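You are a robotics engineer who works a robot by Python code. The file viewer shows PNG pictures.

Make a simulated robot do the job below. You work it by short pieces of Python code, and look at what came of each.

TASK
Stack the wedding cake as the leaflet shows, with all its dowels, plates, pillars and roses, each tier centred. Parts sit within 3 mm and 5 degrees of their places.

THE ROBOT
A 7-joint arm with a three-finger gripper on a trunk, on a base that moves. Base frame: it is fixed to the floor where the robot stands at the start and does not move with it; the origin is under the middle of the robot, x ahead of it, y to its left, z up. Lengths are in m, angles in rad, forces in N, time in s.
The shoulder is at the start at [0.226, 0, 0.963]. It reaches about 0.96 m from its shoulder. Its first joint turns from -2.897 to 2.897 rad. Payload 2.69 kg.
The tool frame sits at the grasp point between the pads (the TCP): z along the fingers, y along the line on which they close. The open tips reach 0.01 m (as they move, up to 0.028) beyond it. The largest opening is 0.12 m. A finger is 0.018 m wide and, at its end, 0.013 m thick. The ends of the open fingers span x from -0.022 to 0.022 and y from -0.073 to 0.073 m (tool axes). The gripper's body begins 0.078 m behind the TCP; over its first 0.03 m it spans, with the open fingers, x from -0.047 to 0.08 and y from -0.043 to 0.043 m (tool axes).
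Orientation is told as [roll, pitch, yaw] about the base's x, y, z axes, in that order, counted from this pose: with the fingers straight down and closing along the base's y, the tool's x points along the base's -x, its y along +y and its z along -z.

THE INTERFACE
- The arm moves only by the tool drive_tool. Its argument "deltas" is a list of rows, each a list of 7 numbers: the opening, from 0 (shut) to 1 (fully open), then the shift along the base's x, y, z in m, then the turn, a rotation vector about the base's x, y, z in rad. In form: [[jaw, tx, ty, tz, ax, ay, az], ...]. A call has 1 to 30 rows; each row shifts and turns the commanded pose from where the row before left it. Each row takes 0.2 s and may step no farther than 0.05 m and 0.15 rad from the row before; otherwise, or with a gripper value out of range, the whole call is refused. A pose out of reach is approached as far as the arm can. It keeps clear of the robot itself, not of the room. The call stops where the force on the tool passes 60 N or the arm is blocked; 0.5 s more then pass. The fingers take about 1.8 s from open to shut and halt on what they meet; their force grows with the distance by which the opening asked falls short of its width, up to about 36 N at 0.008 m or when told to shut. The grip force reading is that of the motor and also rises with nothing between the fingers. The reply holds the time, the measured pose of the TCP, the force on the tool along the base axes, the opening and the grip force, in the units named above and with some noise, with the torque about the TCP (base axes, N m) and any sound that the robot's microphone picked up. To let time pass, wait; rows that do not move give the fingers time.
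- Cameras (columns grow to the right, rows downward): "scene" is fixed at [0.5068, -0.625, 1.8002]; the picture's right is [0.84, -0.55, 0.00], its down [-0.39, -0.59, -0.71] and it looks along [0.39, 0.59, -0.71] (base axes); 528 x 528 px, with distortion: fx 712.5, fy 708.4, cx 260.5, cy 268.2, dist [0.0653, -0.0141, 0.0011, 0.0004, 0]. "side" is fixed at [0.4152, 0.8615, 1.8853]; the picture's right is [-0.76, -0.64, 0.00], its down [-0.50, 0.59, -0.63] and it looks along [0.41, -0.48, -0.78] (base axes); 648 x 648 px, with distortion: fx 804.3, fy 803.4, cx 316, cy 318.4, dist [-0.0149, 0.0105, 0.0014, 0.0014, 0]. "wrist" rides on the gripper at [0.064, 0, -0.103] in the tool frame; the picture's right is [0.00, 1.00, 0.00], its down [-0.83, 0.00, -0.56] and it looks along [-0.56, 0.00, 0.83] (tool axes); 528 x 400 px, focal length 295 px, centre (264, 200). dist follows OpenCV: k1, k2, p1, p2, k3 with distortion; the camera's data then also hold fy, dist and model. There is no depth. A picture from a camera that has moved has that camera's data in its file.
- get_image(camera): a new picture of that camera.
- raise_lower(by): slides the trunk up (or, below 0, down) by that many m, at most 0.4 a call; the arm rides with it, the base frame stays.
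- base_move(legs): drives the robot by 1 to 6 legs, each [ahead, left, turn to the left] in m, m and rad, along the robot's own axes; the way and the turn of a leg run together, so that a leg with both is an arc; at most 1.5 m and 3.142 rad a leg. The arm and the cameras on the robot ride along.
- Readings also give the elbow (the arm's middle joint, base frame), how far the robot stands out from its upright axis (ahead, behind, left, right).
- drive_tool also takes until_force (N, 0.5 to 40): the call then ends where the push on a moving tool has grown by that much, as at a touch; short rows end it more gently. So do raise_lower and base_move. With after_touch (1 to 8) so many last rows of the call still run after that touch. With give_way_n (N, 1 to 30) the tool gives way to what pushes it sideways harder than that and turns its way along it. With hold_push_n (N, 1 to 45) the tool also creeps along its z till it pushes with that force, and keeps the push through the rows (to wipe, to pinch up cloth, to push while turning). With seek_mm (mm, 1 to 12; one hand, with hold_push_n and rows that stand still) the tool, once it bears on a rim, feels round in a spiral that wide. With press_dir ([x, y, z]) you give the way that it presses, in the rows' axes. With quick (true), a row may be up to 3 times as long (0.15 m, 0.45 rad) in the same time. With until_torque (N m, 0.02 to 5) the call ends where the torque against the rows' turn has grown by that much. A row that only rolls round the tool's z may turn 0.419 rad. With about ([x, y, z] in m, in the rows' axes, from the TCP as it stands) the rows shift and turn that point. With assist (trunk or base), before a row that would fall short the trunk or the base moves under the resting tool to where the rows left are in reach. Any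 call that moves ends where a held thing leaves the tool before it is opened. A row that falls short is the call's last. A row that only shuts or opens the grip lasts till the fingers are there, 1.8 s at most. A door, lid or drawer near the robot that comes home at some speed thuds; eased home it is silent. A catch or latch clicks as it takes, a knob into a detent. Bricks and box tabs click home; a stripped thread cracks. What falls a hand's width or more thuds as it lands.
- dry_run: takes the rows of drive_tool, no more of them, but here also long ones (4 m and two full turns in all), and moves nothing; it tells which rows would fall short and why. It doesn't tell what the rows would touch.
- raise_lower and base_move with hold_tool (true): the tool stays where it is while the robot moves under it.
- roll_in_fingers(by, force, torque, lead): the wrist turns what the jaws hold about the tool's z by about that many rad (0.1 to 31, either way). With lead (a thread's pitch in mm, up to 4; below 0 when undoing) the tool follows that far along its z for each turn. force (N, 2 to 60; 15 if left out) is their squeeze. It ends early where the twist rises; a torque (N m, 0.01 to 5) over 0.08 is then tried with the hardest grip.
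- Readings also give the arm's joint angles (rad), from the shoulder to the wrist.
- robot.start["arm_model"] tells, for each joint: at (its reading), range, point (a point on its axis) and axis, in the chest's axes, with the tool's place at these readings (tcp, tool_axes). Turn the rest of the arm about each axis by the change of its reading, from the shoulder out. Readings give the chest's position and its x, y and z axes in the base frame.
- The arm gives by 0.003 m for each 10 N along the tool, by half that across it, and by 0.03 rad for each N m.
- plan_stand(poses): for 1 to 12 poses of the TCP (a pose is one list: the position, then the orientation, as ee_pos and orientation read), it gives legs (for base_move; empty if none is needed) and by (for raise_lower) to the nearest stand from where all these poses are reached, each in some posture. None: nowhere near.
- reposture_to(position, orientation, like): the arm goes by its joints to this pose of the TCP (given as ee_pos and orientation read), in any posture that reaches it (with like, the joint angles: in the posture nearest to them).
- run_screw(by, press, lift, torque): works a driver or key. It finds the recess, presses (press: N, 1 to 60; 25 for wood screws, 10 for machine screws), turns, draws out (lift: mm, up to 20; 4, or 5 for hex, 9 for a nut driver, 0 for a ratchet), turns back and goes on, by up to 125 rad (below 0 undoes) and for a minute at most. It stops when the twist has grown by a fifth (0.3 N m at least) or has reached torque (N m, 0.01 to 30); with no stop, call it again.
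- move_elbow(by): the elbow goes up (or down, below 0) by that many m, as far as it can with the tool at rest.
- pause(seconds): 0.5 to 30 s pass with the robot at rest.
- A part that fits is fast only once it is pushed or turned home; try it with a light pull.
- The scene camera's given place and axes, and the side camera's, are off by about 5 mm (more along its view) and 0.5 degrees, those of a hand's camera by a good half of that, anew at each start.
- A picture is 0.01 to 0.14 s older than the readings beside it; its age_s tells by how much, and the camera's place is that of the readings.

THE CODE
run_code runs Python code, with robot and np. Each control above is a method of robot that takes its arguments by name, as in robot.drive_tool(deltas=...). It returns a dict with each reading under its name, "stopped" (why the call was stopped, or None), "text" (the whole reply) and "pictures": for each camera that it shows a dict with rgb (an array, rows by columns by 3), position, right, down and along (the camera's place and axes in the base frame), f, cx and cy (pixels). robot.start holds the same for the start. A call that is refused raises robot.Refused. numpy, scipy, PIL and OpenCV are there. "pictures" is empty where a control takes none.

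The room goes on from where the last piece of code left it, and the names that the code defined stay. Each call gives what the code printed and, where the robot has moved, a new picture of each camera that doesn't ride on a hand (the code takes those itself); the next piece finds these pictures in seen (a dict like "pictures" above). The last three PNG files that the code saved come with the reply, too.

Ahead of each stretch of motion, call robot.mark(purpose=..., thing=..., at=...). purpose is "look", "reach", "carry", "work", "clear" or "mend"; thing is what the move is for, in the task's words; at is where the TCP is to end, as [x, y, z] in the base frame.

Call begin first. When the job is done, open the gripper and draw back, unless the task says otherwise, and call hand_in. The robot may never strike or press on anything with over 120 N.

Request:
begin()

```text
The code runs in /workdir/runs/start0.
time: 0.0
ee_pos: [0.3269, -0.4188, 1.0143]
orientation: [0.001, 0.001, 0.0]
force: [-0.1, -0.3, -0.5]
torque: [-0.03, 0.01, 0.0]
finger_gap: 0.1202
finger_force: 0.0
joint angles: [0.393, 1.901, 1.073, 1.744, 1.124, 1.97, 0.829]
elbow: [0.5229, -0.1572, 1.0951]
trunk travel left (down, up): [-0.54, 0.073]
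robot x, y, heading: [-0.0002, 0.0019, 0.003]
stands out: [0.593, 0.306, 0.306, 0.5]
chest position: [0.1268, -0.0013, 0.964]
chest axes: [[1.0, 0.0, 0.0], [0.0, 1.0, 0.0], [0.0, 0.0, 1.0]]
at 0 s; pictures: scene, side
```

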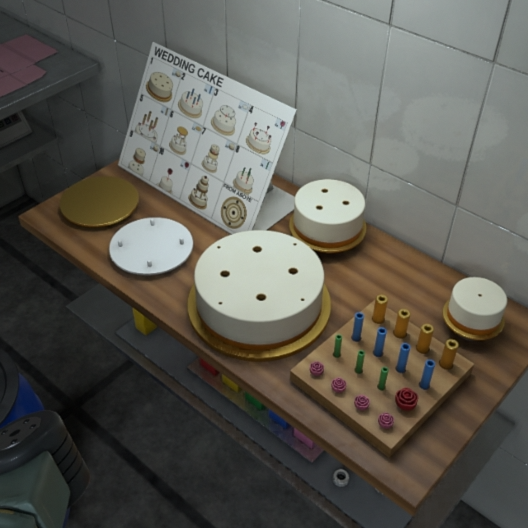

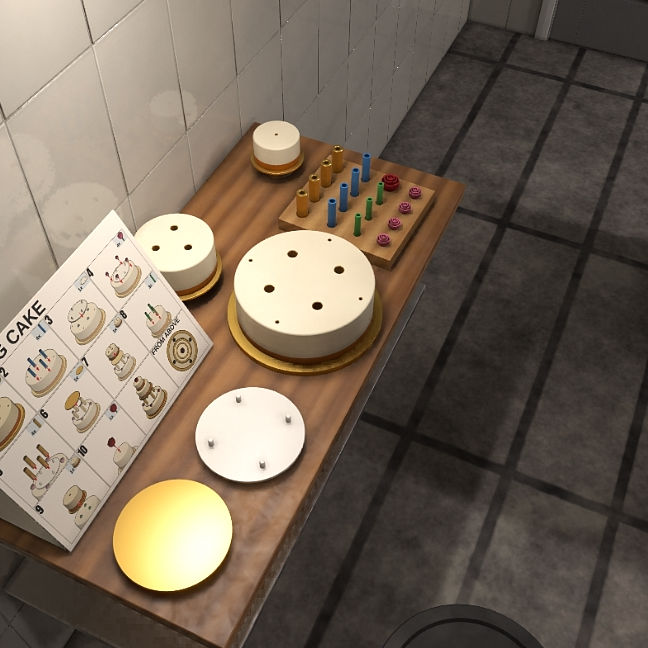

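```python
from PIL import Image
import cv2, json
print(robot.start.keys())
print({k:v for k,v in robot.start.items() if k not in ('pictures',)})
P=robot.start['pictures']
for k in P: print(k,{a:b for a,b in P[k].items() if a!='rgb'})
def crop(p,box,s,name):
    im=Image.fromarray(p['rgb'] if isinstance(p,dict) else p).crop(box)
    im=im.resize((int(im.width*s),int(im.height*s)),Image.LANCZOS); im.save(name)
crop(P['scene'],(105,30,310,240),5,'a.png')
crop(P['side'],(0,200,225,560),4,'b.png')
w=robot.get_image(camera='wrist')
print(w.keys(), w['text'])
Image.fromarray(w['pictures']['wrist']['rgb']).save('c.png')
```

```text
dict_keys(['stopped', 'text', 'time', 'ee_pos', 'orientation', 'force', 'torque', 'finger_gap', 'finger_force', 'joint angles', 'elbow', 'trunk travel left (down, up)', 'robot x, y, heading', 'stands out', 'chest position', 'chest axes', 'pictures', 'arm_model'])
{'stopped': None, 'text': 'time: 0.0\nee_pos: [0.3269, -0.4188, 1.0143]\norientation: [0.001, 0.001, 0.0]\nforce: [-0.1, -0.3, -0.5]\ntorque: [-0.03, 0.01, 0.0]\nfinger_gap: 0.1202\nfinger_force: 0.0\njoint angles: [0.393, 1.901, 1.073, 1.744, 1.124, 1.97, 0.829]\nelbow: [0.5229, -0.1572, 1.0951]\ntrunk travel left (down, up): [-0.54, 0.073]\nrobot x, y, heading: [-0.0002, 0.0019, 0.003]\nstands out: [0.593, 0.306, 0.306, 0.5]\nchest position: [0.1268, -0.0013, 0.964]\nchest axes: [[1.0, 0.0, 0.0], [0.0, 1.0, 0.0], [0.0, 0.0, 1.0]]', 'time': 0.0, 'ee_pos': [0.3269, -0.4188, 1.0143], 'orientation': [0.001, 0.001, 0.0], 'force': [-0.1, -0.3, -0.5], 'torque': [-0.03, 0.01, 0.0], 'finger_gap': 0.1202, 'finger_force': 0.0, 'joint angles': [0.393, 1.901, 1.073, 1.744, 1.124, 1.97, 0.829], 'elbow': [0.5229, -0.1572, 1.0951], 'trunk travel left (down, up)': [-0.54, 0.073], 'robot x, y, heading': [-0.0002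, 0.0019, 0.003], 'stands out': [0.593, 0.306, 0.306, 0.5], 'chest position': [0.1268, -0.0013, 0.964], 'chest axes': [[1.0, 0.0, 0.0], [0.0, 1.0, 0.0], [0.0, 0.0, 1.0]], 'arm_model': {'at': [0.3927, 1.90101, 1.07303, 1.74393, 1.12382, 1.96978, 0.82868], 'range': [[-2.86234, 2.86234], [-1.15192, 2.16421], [-2.56563, 2.56563], [0.03491, 2.56563], [-2.86234, 2.86234], [-2.00713, 2.00713], [-3.00197, 3.00197]], 'point': [[0.1, 0.0, 0.1], [0.1, 0.0, 0.0], [0.1944, -0.0391, 0.035], [0.3977, -0.1569, 0.1327], [0.3534, -0.2522, 0.1915], [0.201, -0.4184, 0.2868], [0.2009, -0.4184, 0.2168]], 'axis': [[0.0, 0.0, -1.0], [-0.3826, -0.9239, 0.0], [0.874, -0.362, 0.3243], [0.0805, -0.5502, -0.8311], [-0.6227, -0.6789, 0.3891], [0.7366, -0.6763, -0.0011], [-0.0013, 0.0002, -1.0]], 'slides': [False, False, False, False, False, False, False], 'tcp': [0.2007, -0.4183, 0.0514], 'tool_axes': [[-1.0, 0.0006, 0.0013], [0.0006, 1.0, 0.0002], [-0.0013, 0.0002, -1.0]]}}
scene {'position': array([ 0.5068, -0.625 ,  1.8002]), 'right': array([ 0.8353, -0.5499,  0.    ]), 'down': array([-0.3887, -0.5904, -0.7073]), 'along': array([ 0.3889,  0.5908, -0.7069]), 'f': 712.5, 'cx': 260.5, 'cy': 268.2, 'fy': 708.4, 'dist': array([ 0.0653, -0.0141,  0.0011,  0.0004,  0.    ]), 'model': 'radial', 'age_s': 0.084}
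wrist {'position': array([ 0.2617, -0.4188,  1.1194]), 'right': array([-0.0031,  1.    ,  0.0017]), 'down': array([0.831 , 0.0016, 0.5563]), 'along': array([ 0.5563,  0.0031, -0.831 ]), 'f': 294.6, 'cx': 264.0, 'cy': 200.0, 'age_s': 0.028}
side {'position': array([0.4152, 0.8615, 1.8853]), 'right': array([-0.7648, -0.6443,  0.    ]), 'down': array([-0.4996,  0.5931, -0.6314]), 'along': array([ 0.4068, -0.4829, -0.7755]), 'f': 804.3, 'cx': 316.0, 'cy': 318.4, 'fy': 803.4, 'dist': array([-0.0149,  0.0105,  0.0014,  0.0014,  0.    ]), 'model': 'radial', 'age_s': 0.114}
dict_keys(['stopped', 'text', 'taken', 'pictures']) taken
at 0 s; pictures: a.png, b.png, c.png
```

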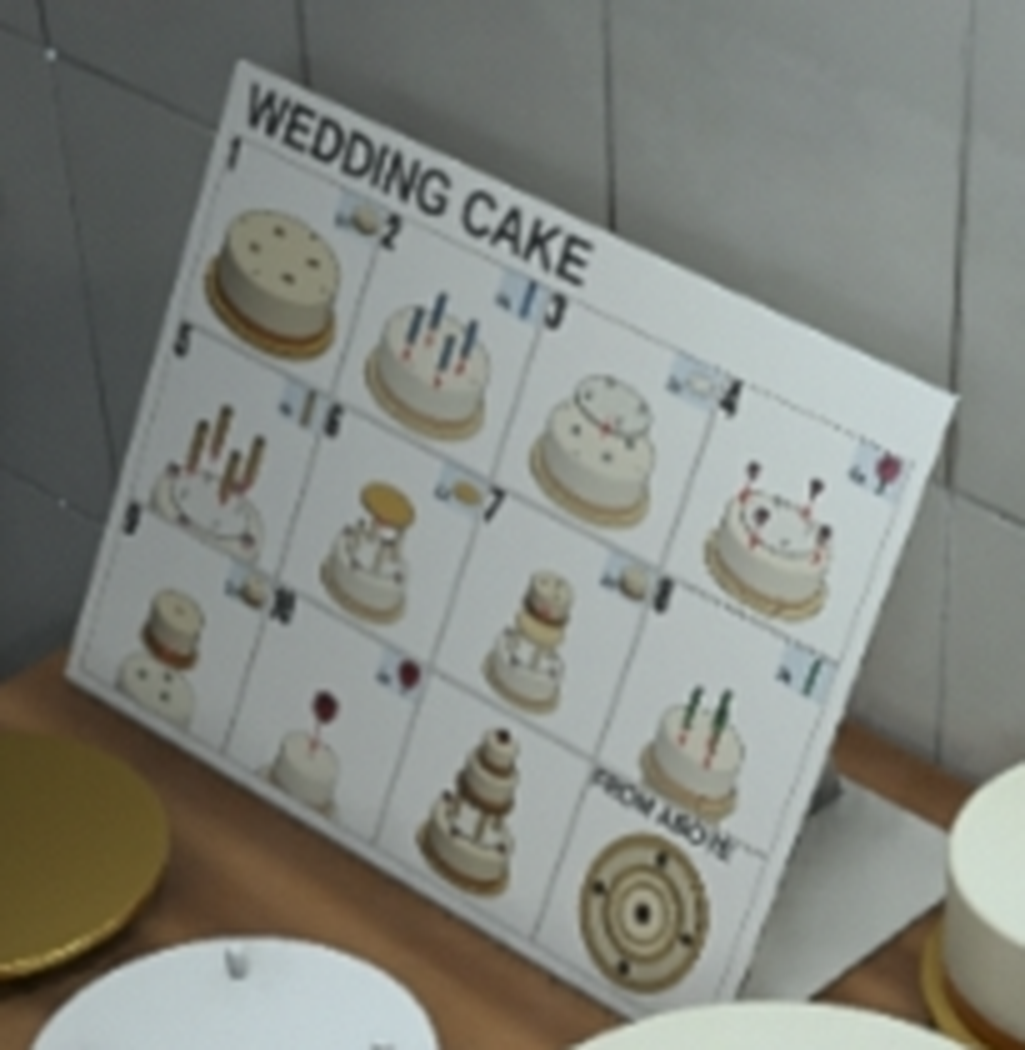

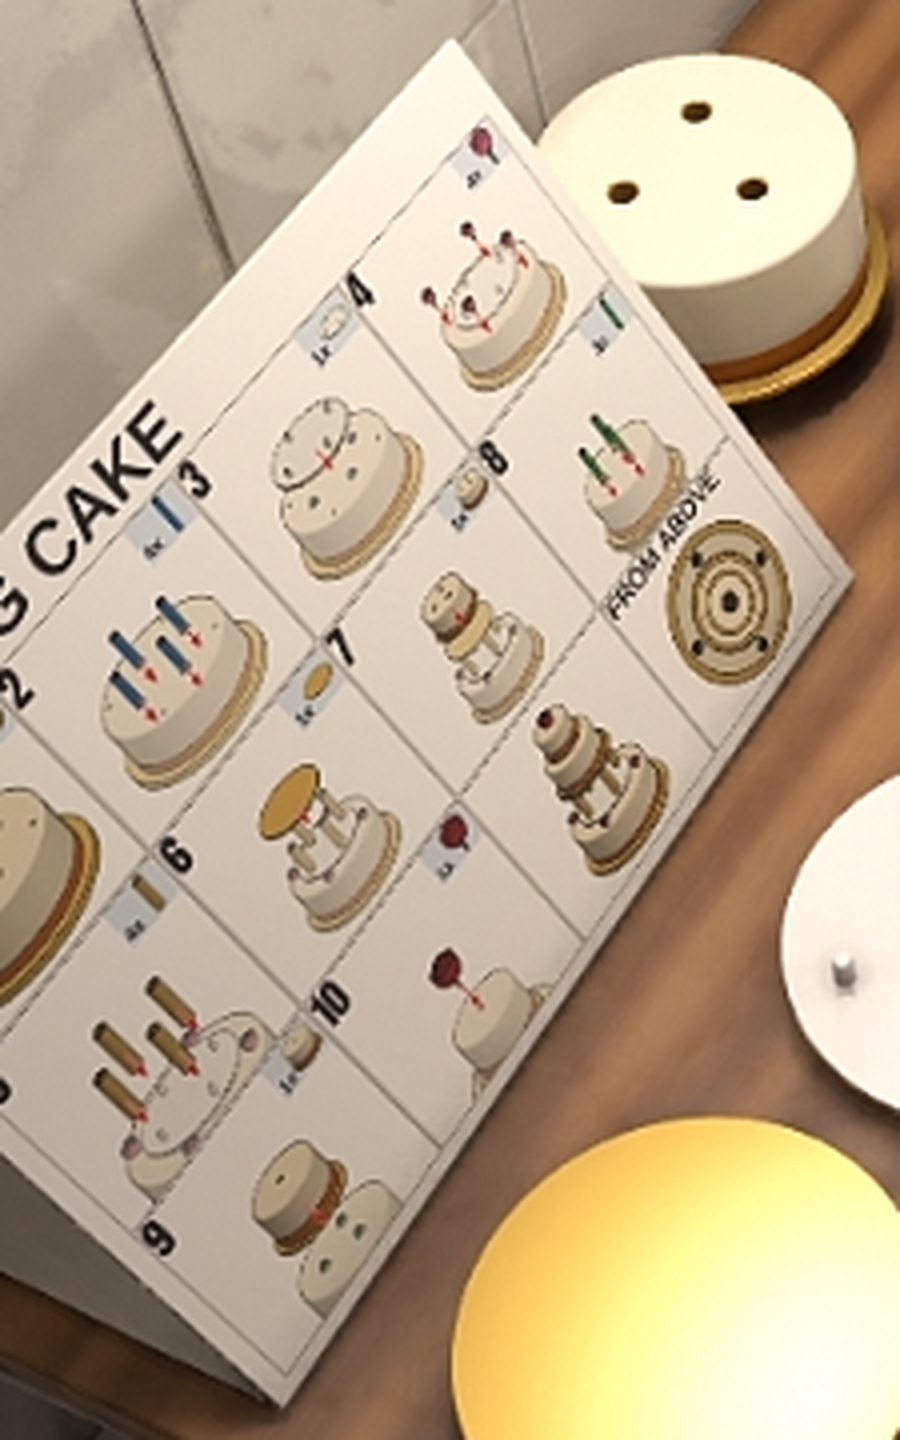

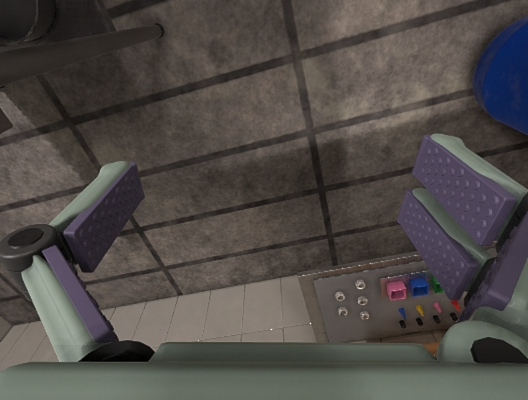

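```python
def avg(cam,n=12):
    a=[]
    for i in range(n):
        r=robot.get_image(camera=cam); a.append(r['pictures'][cam]['rgb'].astype(float))
    p=dict(r['pictures'][cam]); p['rgb']=np.clip(np.mean(a,0),0,255).astype(np.uint8); p['f64']=np.mean(a,0); return p
S0=avg('scene'); D0=avg('side')
crop(S0,(270,260,520,470),5,'a.png')
crop(D0,(235,110,455,290),5,'b.png')
crop(S0,(40,160,380,370),3.5,'c.png')
```

```text
at 0 s; pictures: a.png, b.png, c.png
```

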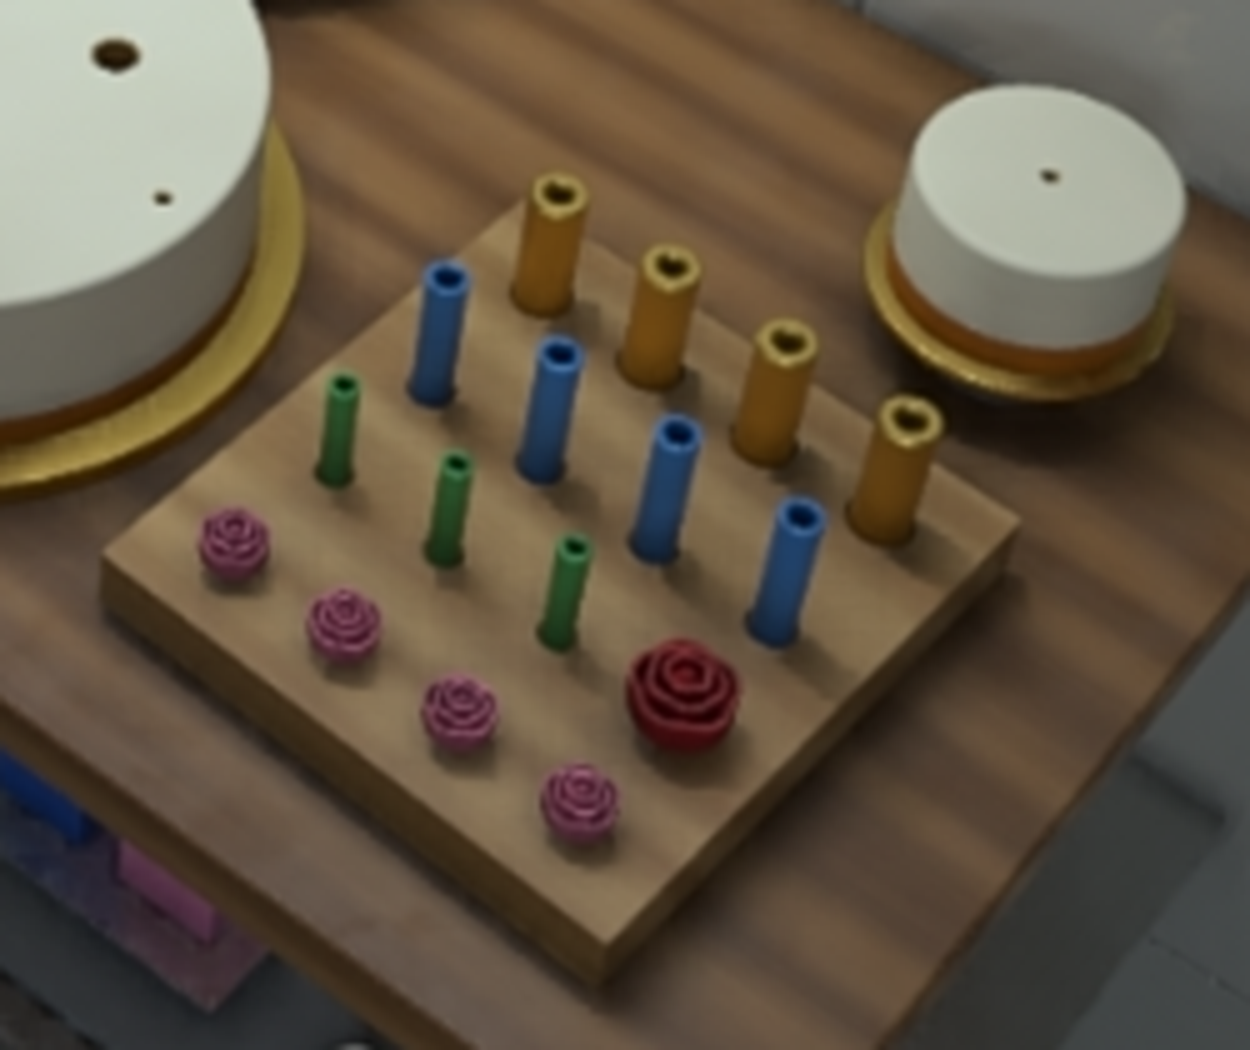

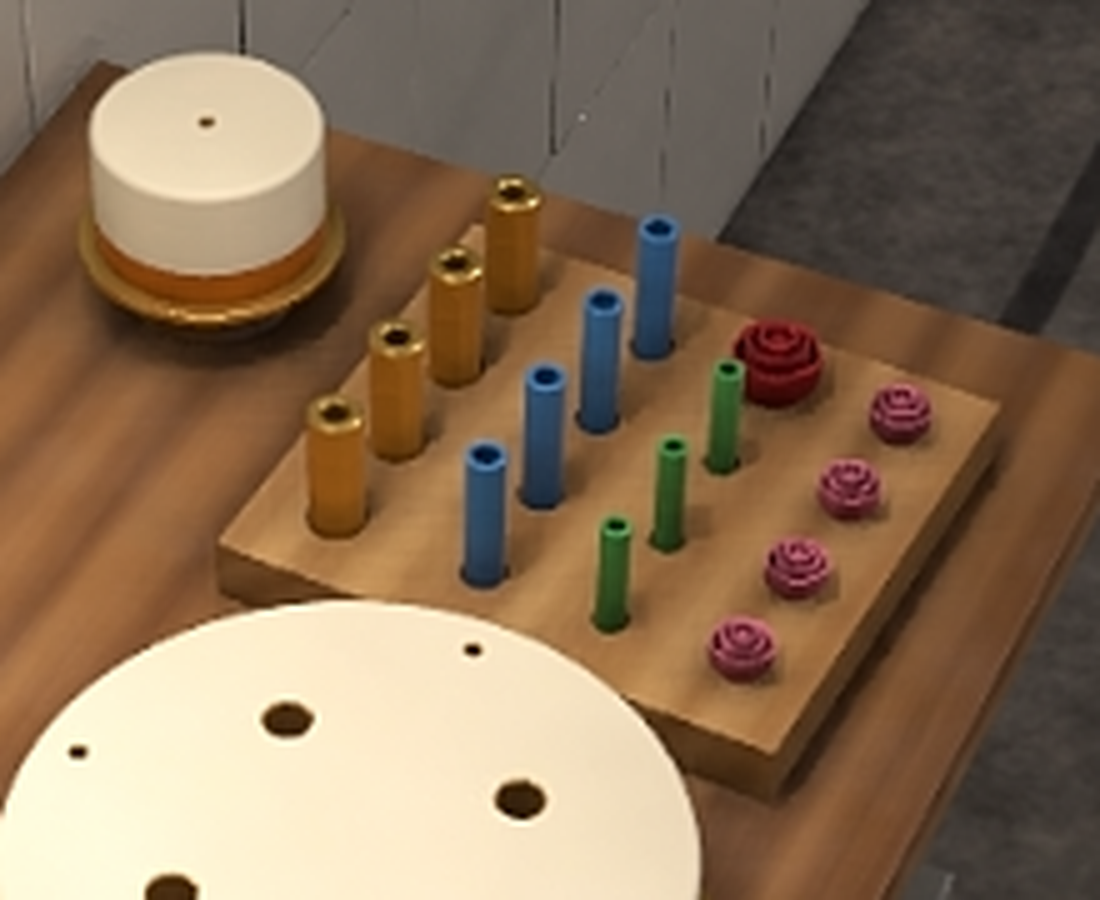

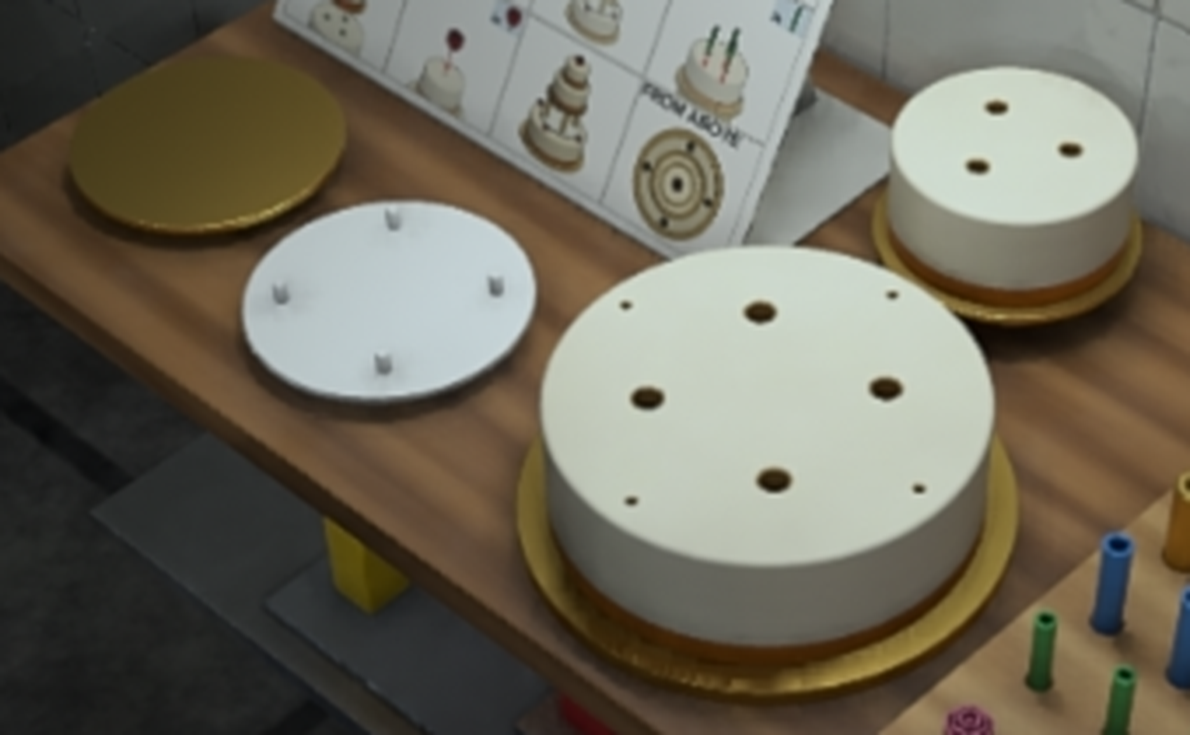

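```python
from scipy.optimize import least_squares
from scipy.spatial.transform import Rotation as Rot
np.set_printoptions(precision=4,suppress=True,linewidth=160)
def camR(p):
    R=np.array([p['right'],p['down'],p['along']],float)
    U,_,Vt=np.linalg.svd(R); return U@Vt
def Kd(p):
    K=np.array([[p['f'],0,p['cx']],[0,p.get('fy',p['f']),p['cy']],[0,0,1.]]); d=np.array(p.get('dist',np.zeros(5)),float); return K,d
def proj(p,X):
    X=np.atleast_2d(np.array(X,float)); K,d=Kd(p)
    Xc=(X-p['position'])@camR(p).T
    return cv2.projectPoints(Xc.reshape(-1,1,3),np.zeros(3),np.zeros(3),K,d)[0].reshape(-1,2)
def ray(p,uv):
    K,d=Kd(p); n=cv2.undistortPoints(np.array(uv,float).reshape(-1,1,2),K,d).reshape(-1,2)
    v=np.c_[n,np.ones(len(n))]@camR(p); return v/np.linalg.norm(v,axis=1,keepdims=True)
def onz(p,uv,z):
    v=ray(p,uv); t=(z-p['position'][2])/v[:,2]; return p['position']+v*t[:,None]
def tri(obs):
    A=np.zeros((3,3));b=np.zeros(3)
    for p,uv in obs:
        v=ray(p,uv)[0]; M=np.eye(3)-np.outer(v,v); A+=M; b+=M@p['position']
    X=np.linalg.solve(A,b)
    return X,[np.round(proj(p,X)[0]-uv,1) for p,uv in obs]
def un(uv,box,s): return (np.array(uv,float)+.5)/s-.5+np.array(box[:2])
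a=lambda u,v: un((u,v),(270,260),5); b=lambda u,v: un((u,v),(235,110),5); c=lambda u,v: un((u,v),(40,160),3.5)
pts={
'pil0':(a(558,194),b(335,413)),'pil1':(a(670,266),b(396,337)),'pil2':(a(787,342),b(455,263)),'pil3':(a(910,419),b(513,191)),
'blu0':(a(446,277),b(486,455)),'blu1':(a(560,354),b(545,376)),'blu2':(a(678,433),b(603,300)),'blu3':(a(801,516),b(658,228)),
'grn0':(a(343,383),b(616,525)),'grn1':(a(457,463),b(673,445)),'grn2':(a(574,546),b(729,369)),
'ros0':(a(235,533),b(744,636)),'ros1':(a(345,614),b(800,556)),'ros2':(a(461,700),b(851,478)),'ros3':(a(582,790),b(902,403)),
'red':(a(686,676),b(779,338)),'top':(a(1049,176),b(206,122)),
'rk0':(a(104,553),b(776,752)),'rk1':(a(605,945),b(999,405)),'rk2':(a(1019,521),b(474,226)),
'hA':(c(885,388),b(287,719)),'hB':(c(773,480),b(520,799)),'hC':(c(647,398),(317,305.5)),'hD':(c(760,312),(269.3,288.5)),
'rA':(c(919,488),b(472,650)),'rB':(c(631,501),(360.5,298.7)),'rC':(c(626,305),(277,322)),'rD':(c(892,295),b(78,751)),
'mA':(c(1070,150),(173.7,227.6)),'mB':(c(977,166),(187.7,247)),'mC':(c(996,107),(155.4,247.7)),
'pA':(c(495,281),(238.5,397)),'pB':(c(383,359),(289,418)),'pC':(c(281,289),(262,463)),'pD':(c(393,213),(210.5,441.5)),
}
T={}
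for k,(u,v) in pts.items():
    X,e=tri([(S0,np.array(u)),(D0,np.array(v))]); T[k]=X; print(k,X,e)
def rectify(p,quad,W,H):
    M=cv2.getPerspectiveTransform(np.float32([[0,0],[W,0],[W,H],[0,H]]),np.float32(quad))
    return cv2.warpPerspective(p['rgb'],M,(W,H),flags=cv2.INTER_CUBIC|cv2.WARP_INVERSE_MAP)
l=lambda u,v: un((u,v),(105,30),5)
Image.fromarray(rectify(S0,[l(240,60),l(957,398),l(712,1062),l(66,676)],1300,1100)).save('a.png')
crop(D0,(90,370,330,610),4.5,'b.png')
crop(D0,(120,190,400,390),4,'c.png')
```

```text
pil0 [ 1.1803 -0.0081  0.8413] [array([ 1.6, -1.7]), array([1.5, 1.8])]
pil1 [ 1.191  -0.057   0.8411] [array([ 1.7, -1.8]), array([1.4, 1.7])]
pil2 [ 1.2017 -0.1061  0.8409] [array([ 1.8, -1.9]), array([1.4, 1.8])]
pil3 [ 1.2122 -0.1551  0.8415] [array([ 1.7, -1.8]), array([1.3, 1.7])]
blu0 [ 1.1165 -0.0216  0.8479] [array([ 1.7, -1.8]), array([1.5, 1.8])]
blu1 [ 1.1274 -0.0709  0.8476] [array([ 1.8, -1.9]), array([1.6, 1.8])]
blu2 [ 1.1379 -0.1199  0.8478] [array([ 1.9, -1.9]), array([1.5, 1.8])]
blu3 [ 1.1485 -0.1686  0.8474] [array([ 1.9, -2. ]), array([1.5, 1.8])]
grn0 [ 1.0626 -0.0333  0.8364] [array([ 1.8, -1.8]), array([1.6, 1.7])]
grn1 [ 1.0736 -0.0824  0.8359] [array([ 1.8, -1.8]), array([1.5, 1.7])]
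grn2 [ 1.0839 -0.1312  0.8356] [array([ 1.8, -1.8]), array([1.5, 1.6])]
ros0 [ 1.0089 -0.0457  0.8027] [array([ 1.9, -1.8]), array([1.7, 1.7])]
ros1 [ 1.019  -0.0942  0.803 ] [array([ 1.7, -1.7]), array([1.5, 1.5])]
ros2 [ 1.0301 -0.1428  0.8024] [array([ 1.8, -1.7]), array([1.5, 1.5])]
ros3 [ 1.0407 -0.1915  0.8022] [array([ 1.7, -1.7]), array([1.4, 1.4])]
red [ 1.094  -0.1806  0.8126] [array([ 2., -2.]), array([1.6, 1.8])]
top [ 1.331  -0.1022  0.8475] [array([ 1.8, -2. ]), array([1.4, 1.9])]
rk0 [ 0.9725 -0.0185  0.7866] [array([ 1.6, -1.5]), array([1.5, 1.5])]
rk1 [ 1.0189 -0.2322  0.7851] [array([ 2.2, -2.1]), array([1.7, 1.7])]
rk2 [ 1.2534 -0.1819  0.7846] [array([ 1.8, -1.9]), array([1.4, 1.8])]
hA [1.0812 0.1323 0.8508] [array([ 1.7, -1.7]), array([1.7, 1.9])]
hB [0.9937 0.1088 0.8507] [array([ 1.8, -1.7]), array([1.8, 1.9])]
hC [0.9699 0.1959 0.8507] [array([ 1.6, -1.5]), array([1.7, 1.8])]
hD [1.0572 0.2193 0.8505] [array([ 1.4, -1.4]), array([1.5, 1.7])]
rA [1.0536 0.063  0.8502] [array([ 1.6, -1.6]), array([1.6, 1.7])]
rB [0.924  0.1365 0.8503] [array([ 1.6, -1.4]), array([1.6, 1.6])]
rC [0.9982 0.2653 0.8501] [array([ 1.4, -1.4]), array([1.6, 1.7])]
rD [1.1275 0.1912 0.8502] [array([ 1.6, -1.7]), array([1.7, 2. ])]
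mA [1.2815 0.2284 0.8598] [array([ 1.5, -1.8]), array([1.6, 2.1])]
mB [1.2267 0.2463 0.8601] [array([ 1.5, -1.7]), array([1.6, 2. ])]
mC [1.2692 0.2844 0.8601] [array([ 1.4, -1.7]), array([1.7, 2.1])]
pA [0.9767 0.3862 0.7866] [array([ 1.5, -1.4]), array([1.9, 1.9])]
pB [0.8889 0.3627 0.786 ] [array([ 1.2, -1. ]), array([1.4, 1.4])]
pC [0.8665 0.4502 0.7857] [array([ 1.4, -1.2]), array([1.8, 1.7])]
pD [0.9535 0.4747 0.7867] [array([ 1.3, -1.1]), array([1.7, 1.7])]
at 0 s; pictures: a.png, b.png, c.png
```

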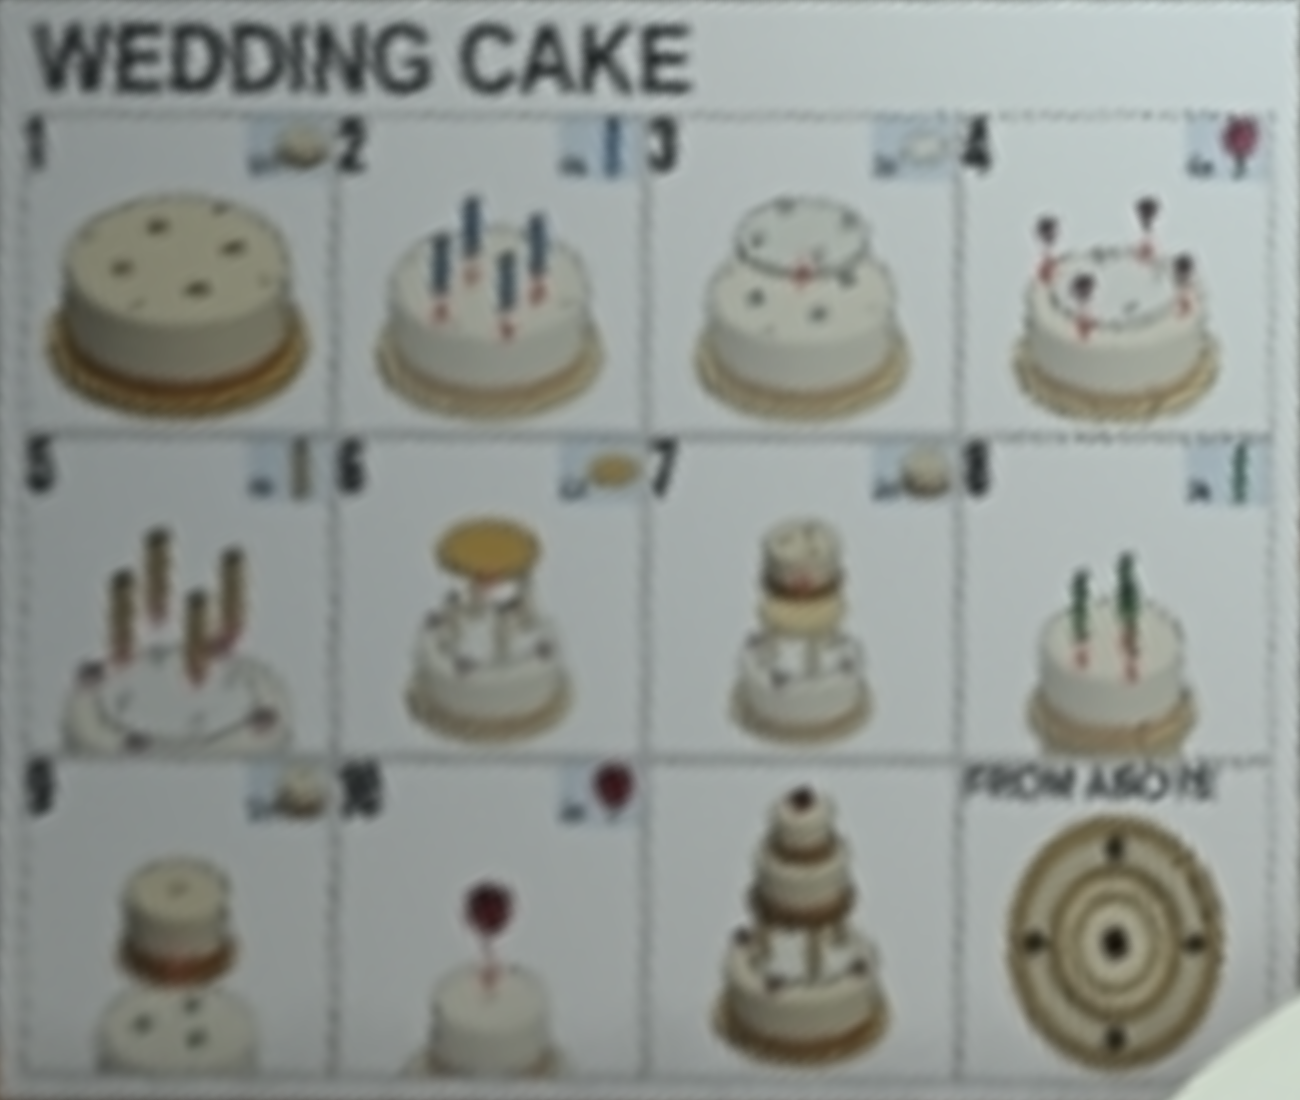

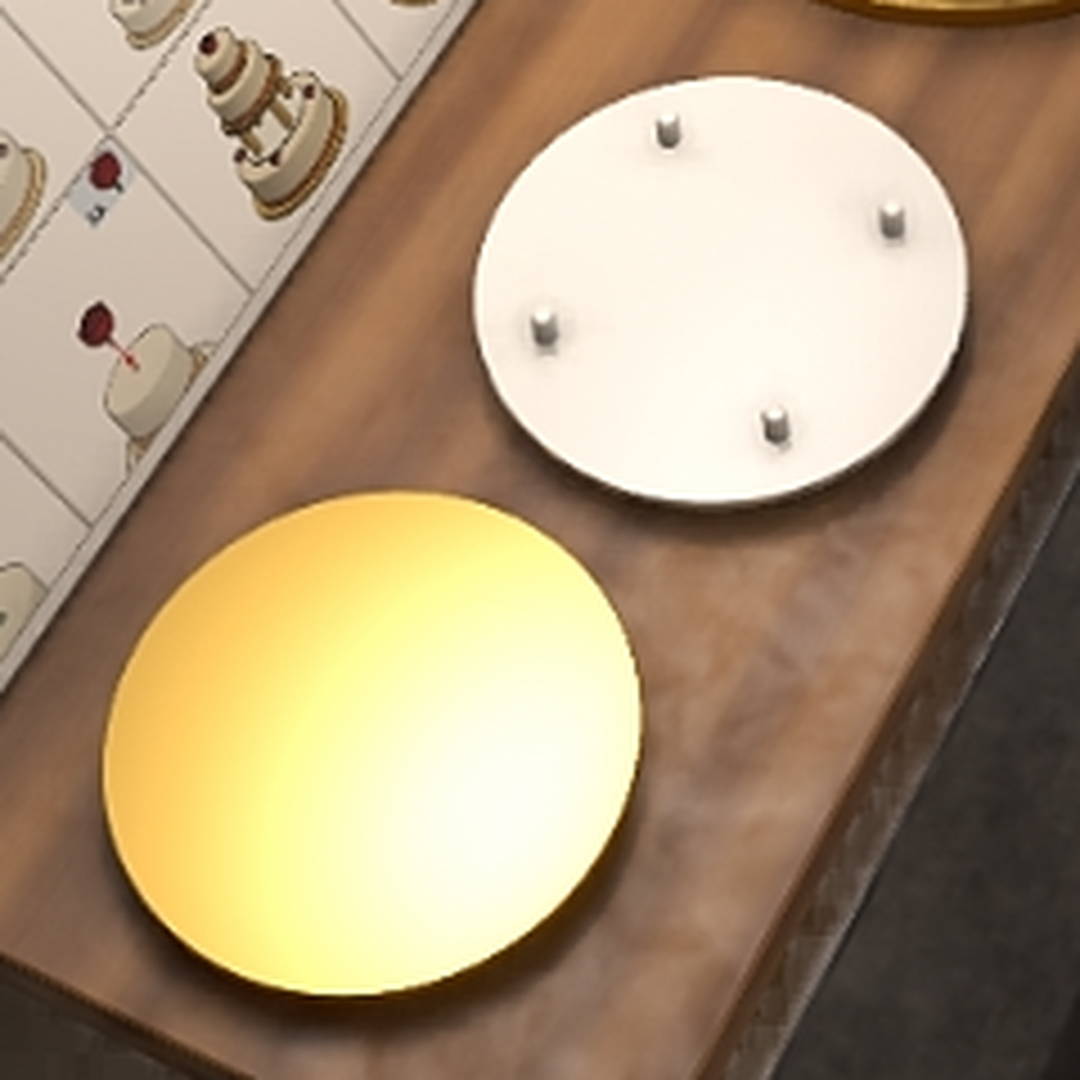

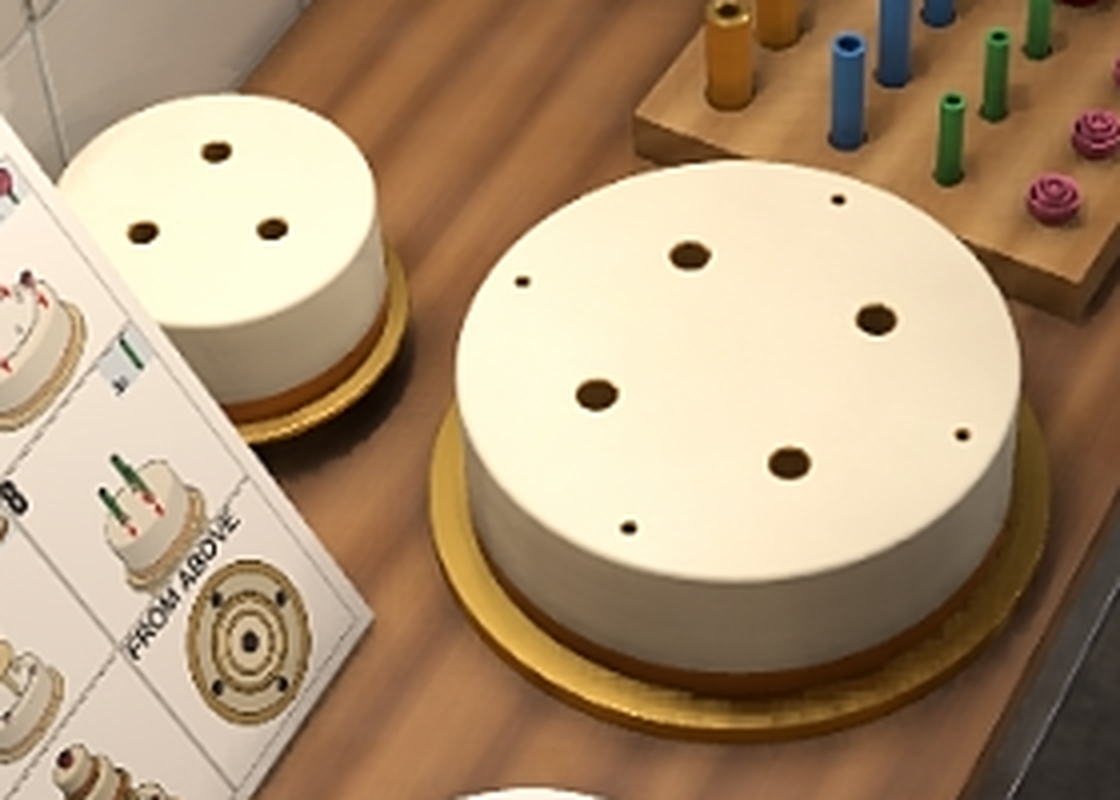

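```python
def adj(p,x):
    q=dict(p); R=camR(p)@Rot.from_rotvec(x[3:6]).as_matrix().T
    q['right'],q['down'],q['along']=R; q['position']=p['position']+x[:3]; return q
keys=[k for k in pts if not k.startswith(('rk','p')) or k.startswith('pil')]
def res(x):
    s=adj(S0,x[:6]); d=adj(D0,x[6:12]); r=[x[:3]/.005,x[3:6]/.008,x[6:9]/.005,x[9:12]/.008]
    X=x[12:].reshape(-1,3)
    r.append(((proj(s,X)-np.array([pts[k][0] for k in keys]))/.25).ravel())
    r.append(((proj(d,X)-np.array([pts[k][1] for k in keys]))/.25).ravel())
    for grp in (['hA','hB','hC','hD','rA','rB','rC','rD'],['pil0','pil1','pil2','pil3'],['blu0','blu1','blu2','blu3']):
        z=np.array([X[keys.index(k),2] for k in grp]); r.append((z-z.mean())/.0002)
    return np.concatenate(r)
sol=least_squares(res,np.r_[np.zeros(12),np.concatenate([T[k] for k in keys])])
print(sol.x[:12],np.sqrt(np.mean(sol.fun**2)))
S1=adj(S0,sol.x[:6]); D1=adj(D0,sol.x[6:12])
for k,(u,v) in pts.items():
    X,e=tri([(S1,np.array(u)),(D1,np.array(v))]); T[k]=X; print(k,X,e)
# table corners
for nm,u,v in [('FL',(19,217),(232,655)),('FR',(418,508),(466,185))]:
    print(nm,tri([(S1,np.array(u,float)),(D1,np.array(v,float))]))
def circ(c,r,z,n=90):
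    t=np.linspace(0,2*np.pi,n,endpoint=False); return np.c_[c[0]+r*np.cos(t),c[1]+r*np.sin(t),np.full(n,z)]
def fitcirc(obs,x0):
    def f(x):
        r=[]
        for p,uv in obs:
            Q=onz(p,np.array(uv,float),x[3]); r.append(np.hypot(Q[:,0]-x[0],Q[:,1]-x[1])-x[2])
        return np.concatenate(r)
    s=least_squares(f,x0); return s.x,np.abs(s.fun).max()
e=lambda u,v: un((u,v),(90,370),4.5); g=lambda u,v: un((u,v),(120,190),4)
print('gold',fitcirc([(S1,[c(70,160),c(220,54),c(346,135),c(200,231),c(120,208),c(300,196),c(130,78),c(310,82)]),(D1,[e(104,760),e(400,491),e(641,720),e(340,995),e(180,575),e(570,570),e(560,895),e(165,920)])],[.86,.6,.085,.78]))
print('white',fitcirc([(S1,[c(243,310),c(400,201),c(537,292),c(380,397),c(290,237),c(500,232),c(490,367),c(280,368)]),(D1,[e(475,295),e(730,75),e(968,280),e(715,503),e(550,140),e(900,140),e(895,440),e(540,440)])],[.92,.42,.085,.78]))
print('bot top',fitcirc([(S1,[c(541,400),c(770,245),c(995,400),c(770,564)]),(D1,[g(456,370),g(740,160),g(1021,370),g(740,581)])],[1.02,.16,.125,.85]))
print('bot board',fitcirc([(S1,[c(517,500),c(770,692),c(1018,500),c(600,637),c(940,637)]),(D1,[g(431,490),g(740,730),g(1050,490),g(520,658),g(960,660)])],[1.02,.16,.145,.77]))
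print('mid top',fitcirc([(S1,[c(891,145),c(1012,67),c(1139,148),c(1015,223)]),(D1,[g(220,94),g(377,205),g(215,325)])],[1.26,.25,.07,.86]))
print('mid board',fitcirc([(S1,[c(872,230),c(1010,320),c(1142,235),c(1100,295)]),(D1,[g(410,300),g(260,438),g(350,400)])],[1.26,.25,.08,.79]))
print('top top',fitcirc([(S1,[a(911,170),a(1030,86),a(1186,195),a(1070,274)]),(D1,[b(90,128),b(208,53),b(326,125),b(208,200)])],[1.33,-.1,.05,.85]))
print('top board',fitcirc([(S1,[a(865,265),a(1030,392),a(1175,305),a(920,355)]),(D1,[b(79,240),b(210,322),b(346,235)])],[1.33,-.1,.06,.79]))
crop(S0,(430,265,520,355),10,'a.png'); crop(D0,(240,115,315,190),12,'b.png'); crop(S0,(280,170,380,270),10,'c.png')
```

```text
[ 0.0003 -0.0001  0.002   0.0004 -0.0021 -0.0001 -0.0003  0.0001 -0.002  -0.0009  0.0024 -0.0012] 0.32373328554915315
pil0 [ 1.1787 -0.0083  0.8428] [array([-0.1,  0.1]), array([-0. , -0.1])]
pil1 [ 1.1894 -0.0571  0.8426] [array([-0.1,  0.1]), array([-0.1, -0.1])]
pil2 [ 1.2001 -0.1062  0.8423] [array([ 0., -0.]), array([0., 0.])]
pil3 [ 1.2105 -0.1553  0.8429] [array([-0.1,  0.1]), array([-0.1, -0.1])]
blu0 [ 1.115  -0.0217  0.8493] [array([ 0., -0.]), array([0., 0.])]
blu1 [ 1.126  -0.071   0.8489] [array([ 0.1, -0.1]), array([0.1, 0.1])]
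blu2 [ 1.1364 -0.12    0.8492] [array([ 0.1, -0.1]), array([0.1, 0.1])]
blu3 [ 1.147  -0.1687  0.8488] [array([ 0.1, -0.1]), array([0. , 0.1])]
grn0 [ 1.0612 -0.0333  0.8377] [array([ 0., -0.]), array([0., 0.])]
grn1 [ 1.0722 -0.0824  0.8372] [array([ 0., -0.]), array([0., 0.])]
grn2 [ 1.0825 -0.1312  0.837 ] [array([-0.,  0.]), array([-0., -0.])]
ros0 [ 1.0076 -0.0457  0.804 ] [array([ 0.1, -0.1]), array([0.1, 0.1])]
ros1 [ 1.0177 -0.0941  0.8042] [array([-0.1,  0.1]), array([-0.1, -0.1])]
ros2 [ 1.0288 -0.1427  0.8037] [array([-0.1,  0.1]), array([-0.1, -0.1])]
ros3 [ 1.0393 -0.1914  0.8035] [array([-0.2,  0.2]), array([-0.1, -0.1])]
red [ 1.0926 -0.1806  0.8139] [array([ 0.1, -0.1]), array([0.1, 0.1])]
top [ 1.329  -0.1025  0.8491] [array([ 0., -0.]), array([0., 0.])]
rk0 [ 0.9712 -0.0183  0.7879] [array([-0.1,  0.1]), array([-0.1, -0.1])]
rk1 [ 1.0175 -0.2321  0.7863] [array([ 0.2, -0.2]), array([0.2, 0.2])]
rk2 [ 1.2516 -0.1821  0.7862] [array([-0.,  0.]), array([-0., -0.])]
hA [1.0798 0.1322 0.8522] [array([ 0.1, -0.1]), array([0.1, 0.1])]
hB [0.9925 0.1088 0.8521] [array([ 0.2, -0.1]), array([0.2, 0.2])]
hC [0.9687 0.1959 0.8522] [array([ 0., -0.]), array([0., 0.])]
hD [1.0558 0.2191 0.8521] [array([-0.1,  0.1]), array([-0.1, -0.2])]
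rA [1.0523 0.0629 0.8516] [array([-0.,  0.]), array([-0., -0.])]
rB [0.9228 0.1367 0.8517] [array([-0.1,  0.1]), array([-0.1, -0.1])]
rC [0.9969 0.2652 0.8517] [array([-0.1,  0.1]), array([-0.1, -0.1])]
rD [1.126  0.1909 0.8517] [array([ 0.1, -0.1]), array([0.1, 0.1])]
mA [1.2797 0.2278 0.8615] [array([ 0., -0.]), array([0., 0.])]
mB [1.225  0.2458 0.8617] [array([ 0., -0.]), array([0., 0.])]
mC [1.2674 0.2838 0.8618] [array([-0.,  0.]), array([-0., -0.])]
pA [0.9754 0.3859 0.7884] [array([ 0.1, -0.1]), array([0.1, 0.1])]
pB [0.8877 0.3626 0.7878] [array([-0.3,  0.3]), array([-0.4, -0.4])]
pC [0.8654 0.4501 0.7877] [array([-0.,  0.]), array([-0., -0.])]
pD [0.9522 0.4744 0.7886] [array([-0.1,  0.1]), array([-0.2, -0.2])]
FL (array([0.7194, 0.6796, 0.7556]), [array([-2.6,  1.6]), array([-3.6, -3.4])])
FR (array([ 0.9973, -0.3218,  0.7549]), [array([-1.,  1.]), array([-0.8, -0.7])])
gold (array([0.8927, 0.6152, 0.0862, 0.7787]), np.float64(0.0048193492474505745))
white (array([0.9212, 0.418 , 0.0869, 0.7784]), np.float64(0.002558823295031848))
bot top (array([1.0247, 0.1639, 0.1214, 0.8507]), np.float64(0.0007693120541691356))
bot board (array([1.0245, 0.1639, 0.1392, 0.7722]), np.float64(0.002973181547601206))
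mid top (array([1.257 , 0.2521, 0.0728, 0.8607]), np.float64(0.0007574069469153122))
mid board (array([1.2565, 0.2521, 0.0818, 0.7943]), np.float64(0.0015647588365464565))
top top (array([ 1.3281, -0.1022,  0.0478,  0.8483]), np.float64(0.001143186422149639))
top board (array([ 1.3292, -0.1028,  0.0561,  0.7916]), np.float64(0.001476194087692062))
at 0 s; pictures: a.png, b.png, c.png
```

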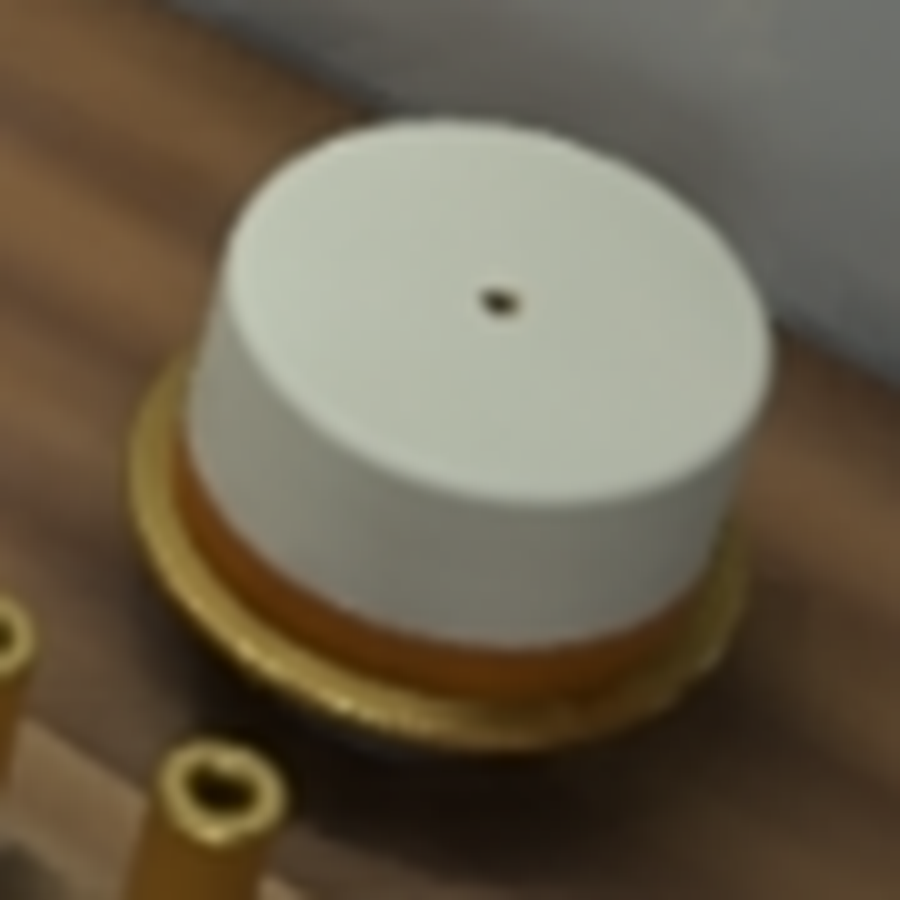

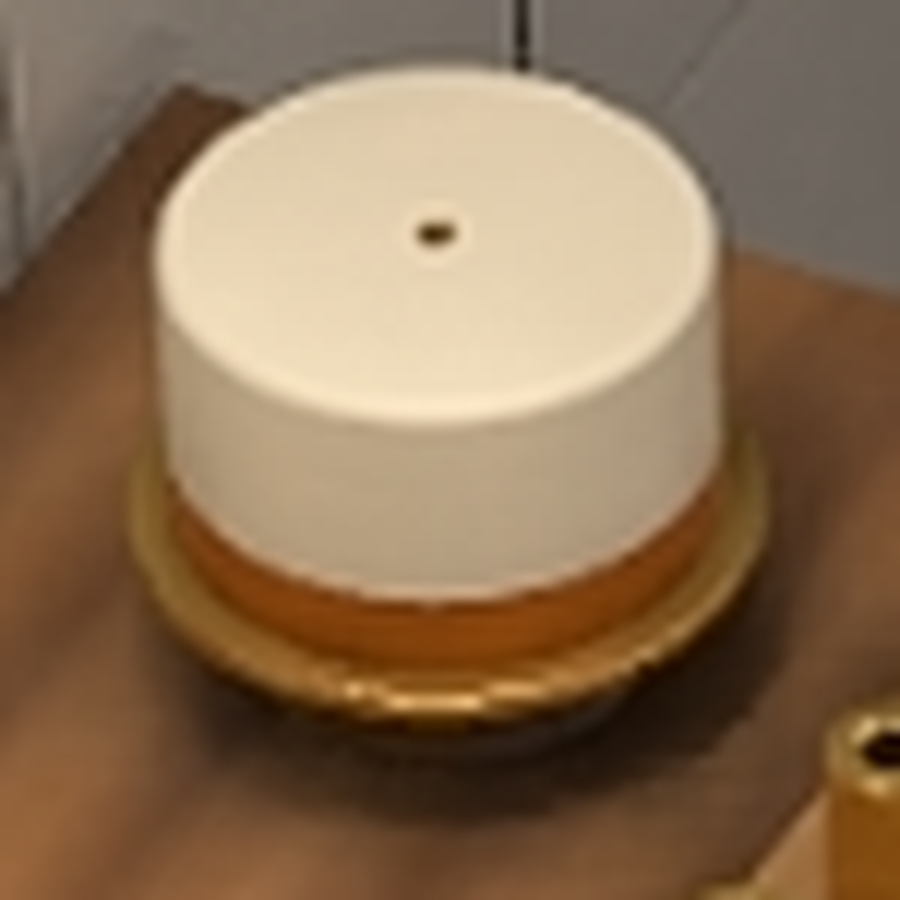

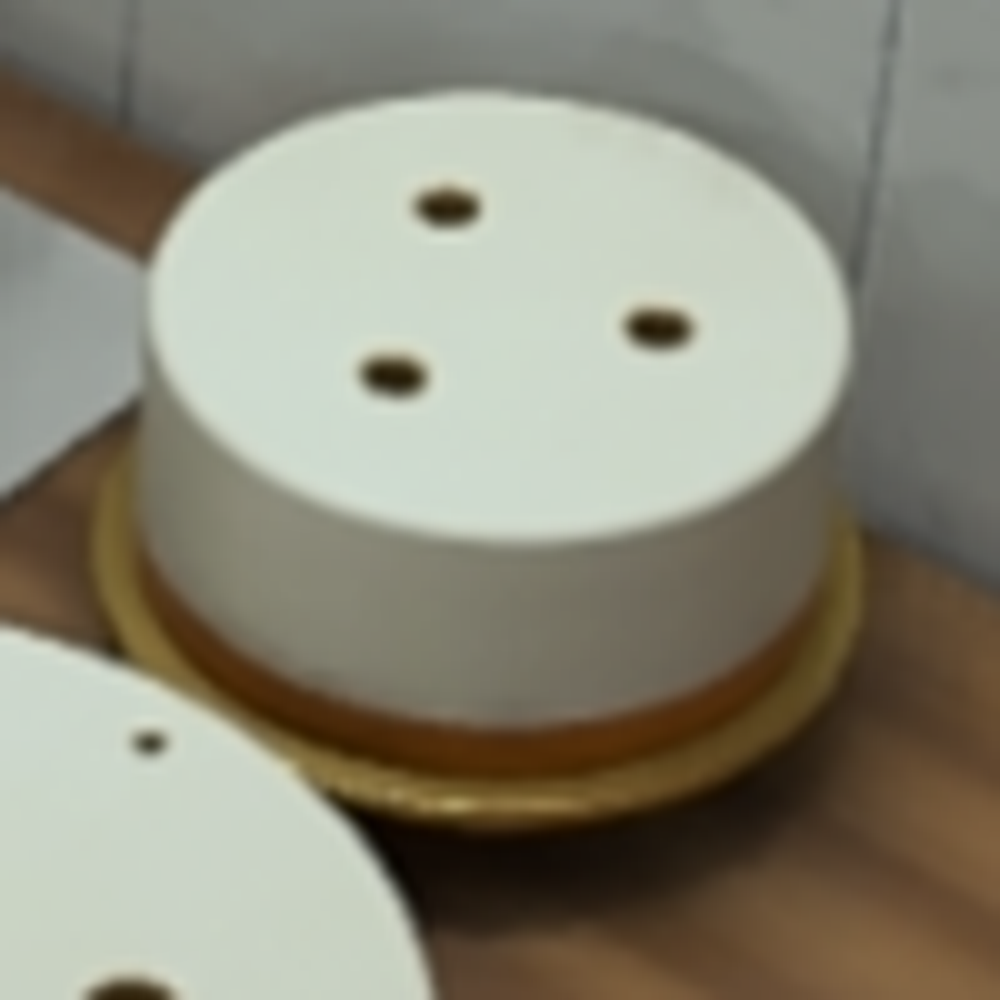

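```python
h=lambda u,v: un((u,v),(0,200),4)
LTR,eR=tri([(S1,l(957,398)),(D1,h(452,38))]); LBL,eL=tri([(S1,l(66,676)),(D1,h(282,1410))]); print(LTR,eR,LBL,eL)
LBR=onz(D1,h(855,575),LBL[2])[0]; LTL=LTR+LBL-LBR; print(LBR,LTL,proj(S1,LTL),l(240,60))
def leaf(p,u0,u1,v0,v1,s):
    W=np.linalg.norm(LTR-LTL);H=np.linalg.norm(LBL-LTL)
    uu,vv=np.meshgrid(np.linspace(u0,u1,int((u1-u0)*W*s)),np.linspace(v0,v1,int((v1-v0)*H*s)))
    X=LTL+uu[...,None]*(LTR-LTL)+vv[...,None]*(LBL-LTL)
    m=proj(p,X.reshape(-1,3)).reshape(uu.shape+(2,)).astype(np.float32)
    return cv2.remap(p['rgb'],m[...,0],m[...,1],cv2.INTER_LANCZOS4)
Image.fromarray(leaf(D1,0,1,0,1,3500)).save('a.png')
Image.fromarray(leaf(D1,0,.76,.38,1,5500)).save('b.png')
print(onz(D1,[(470,606),(385,645),(545,645)],1.2), onz(D1,[(470,606),(385,645),(545,645)],0.3),onz(S1,[(35,400),(0,345)],0.3))
crop(S0,(0,300,200,528),4,'c.png')
```

```text
[1.2431 0.3623 1.0256] [array([-0.,  0.]), array([-0., -0.])] [0.9893 0.7288 0.7644] [array([ 0.1, -0.1]), array([0.1, 0.1])]
[1.0989 0.3224 0.7644] [1.1335 0.7687 1.0256] [[151.986   40.9905]] [152.6  41.6]
[[0.4686 0.5921 1.2   ]
 [0.5044 0.6643 1.2   ]
 [0.4035 0.5794 1.2   ]] [[0.5393 0.2371 0.3   ]
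 [0.6224 0.4045 0.3   ]
 [0.3886 0.2077 0.3   ]] [[0.6093 0.5503 0.3   ]
 [0.5958 0.7707 0.3   ]]
at 0 s; pictures: a.png, b.png, c.png
```

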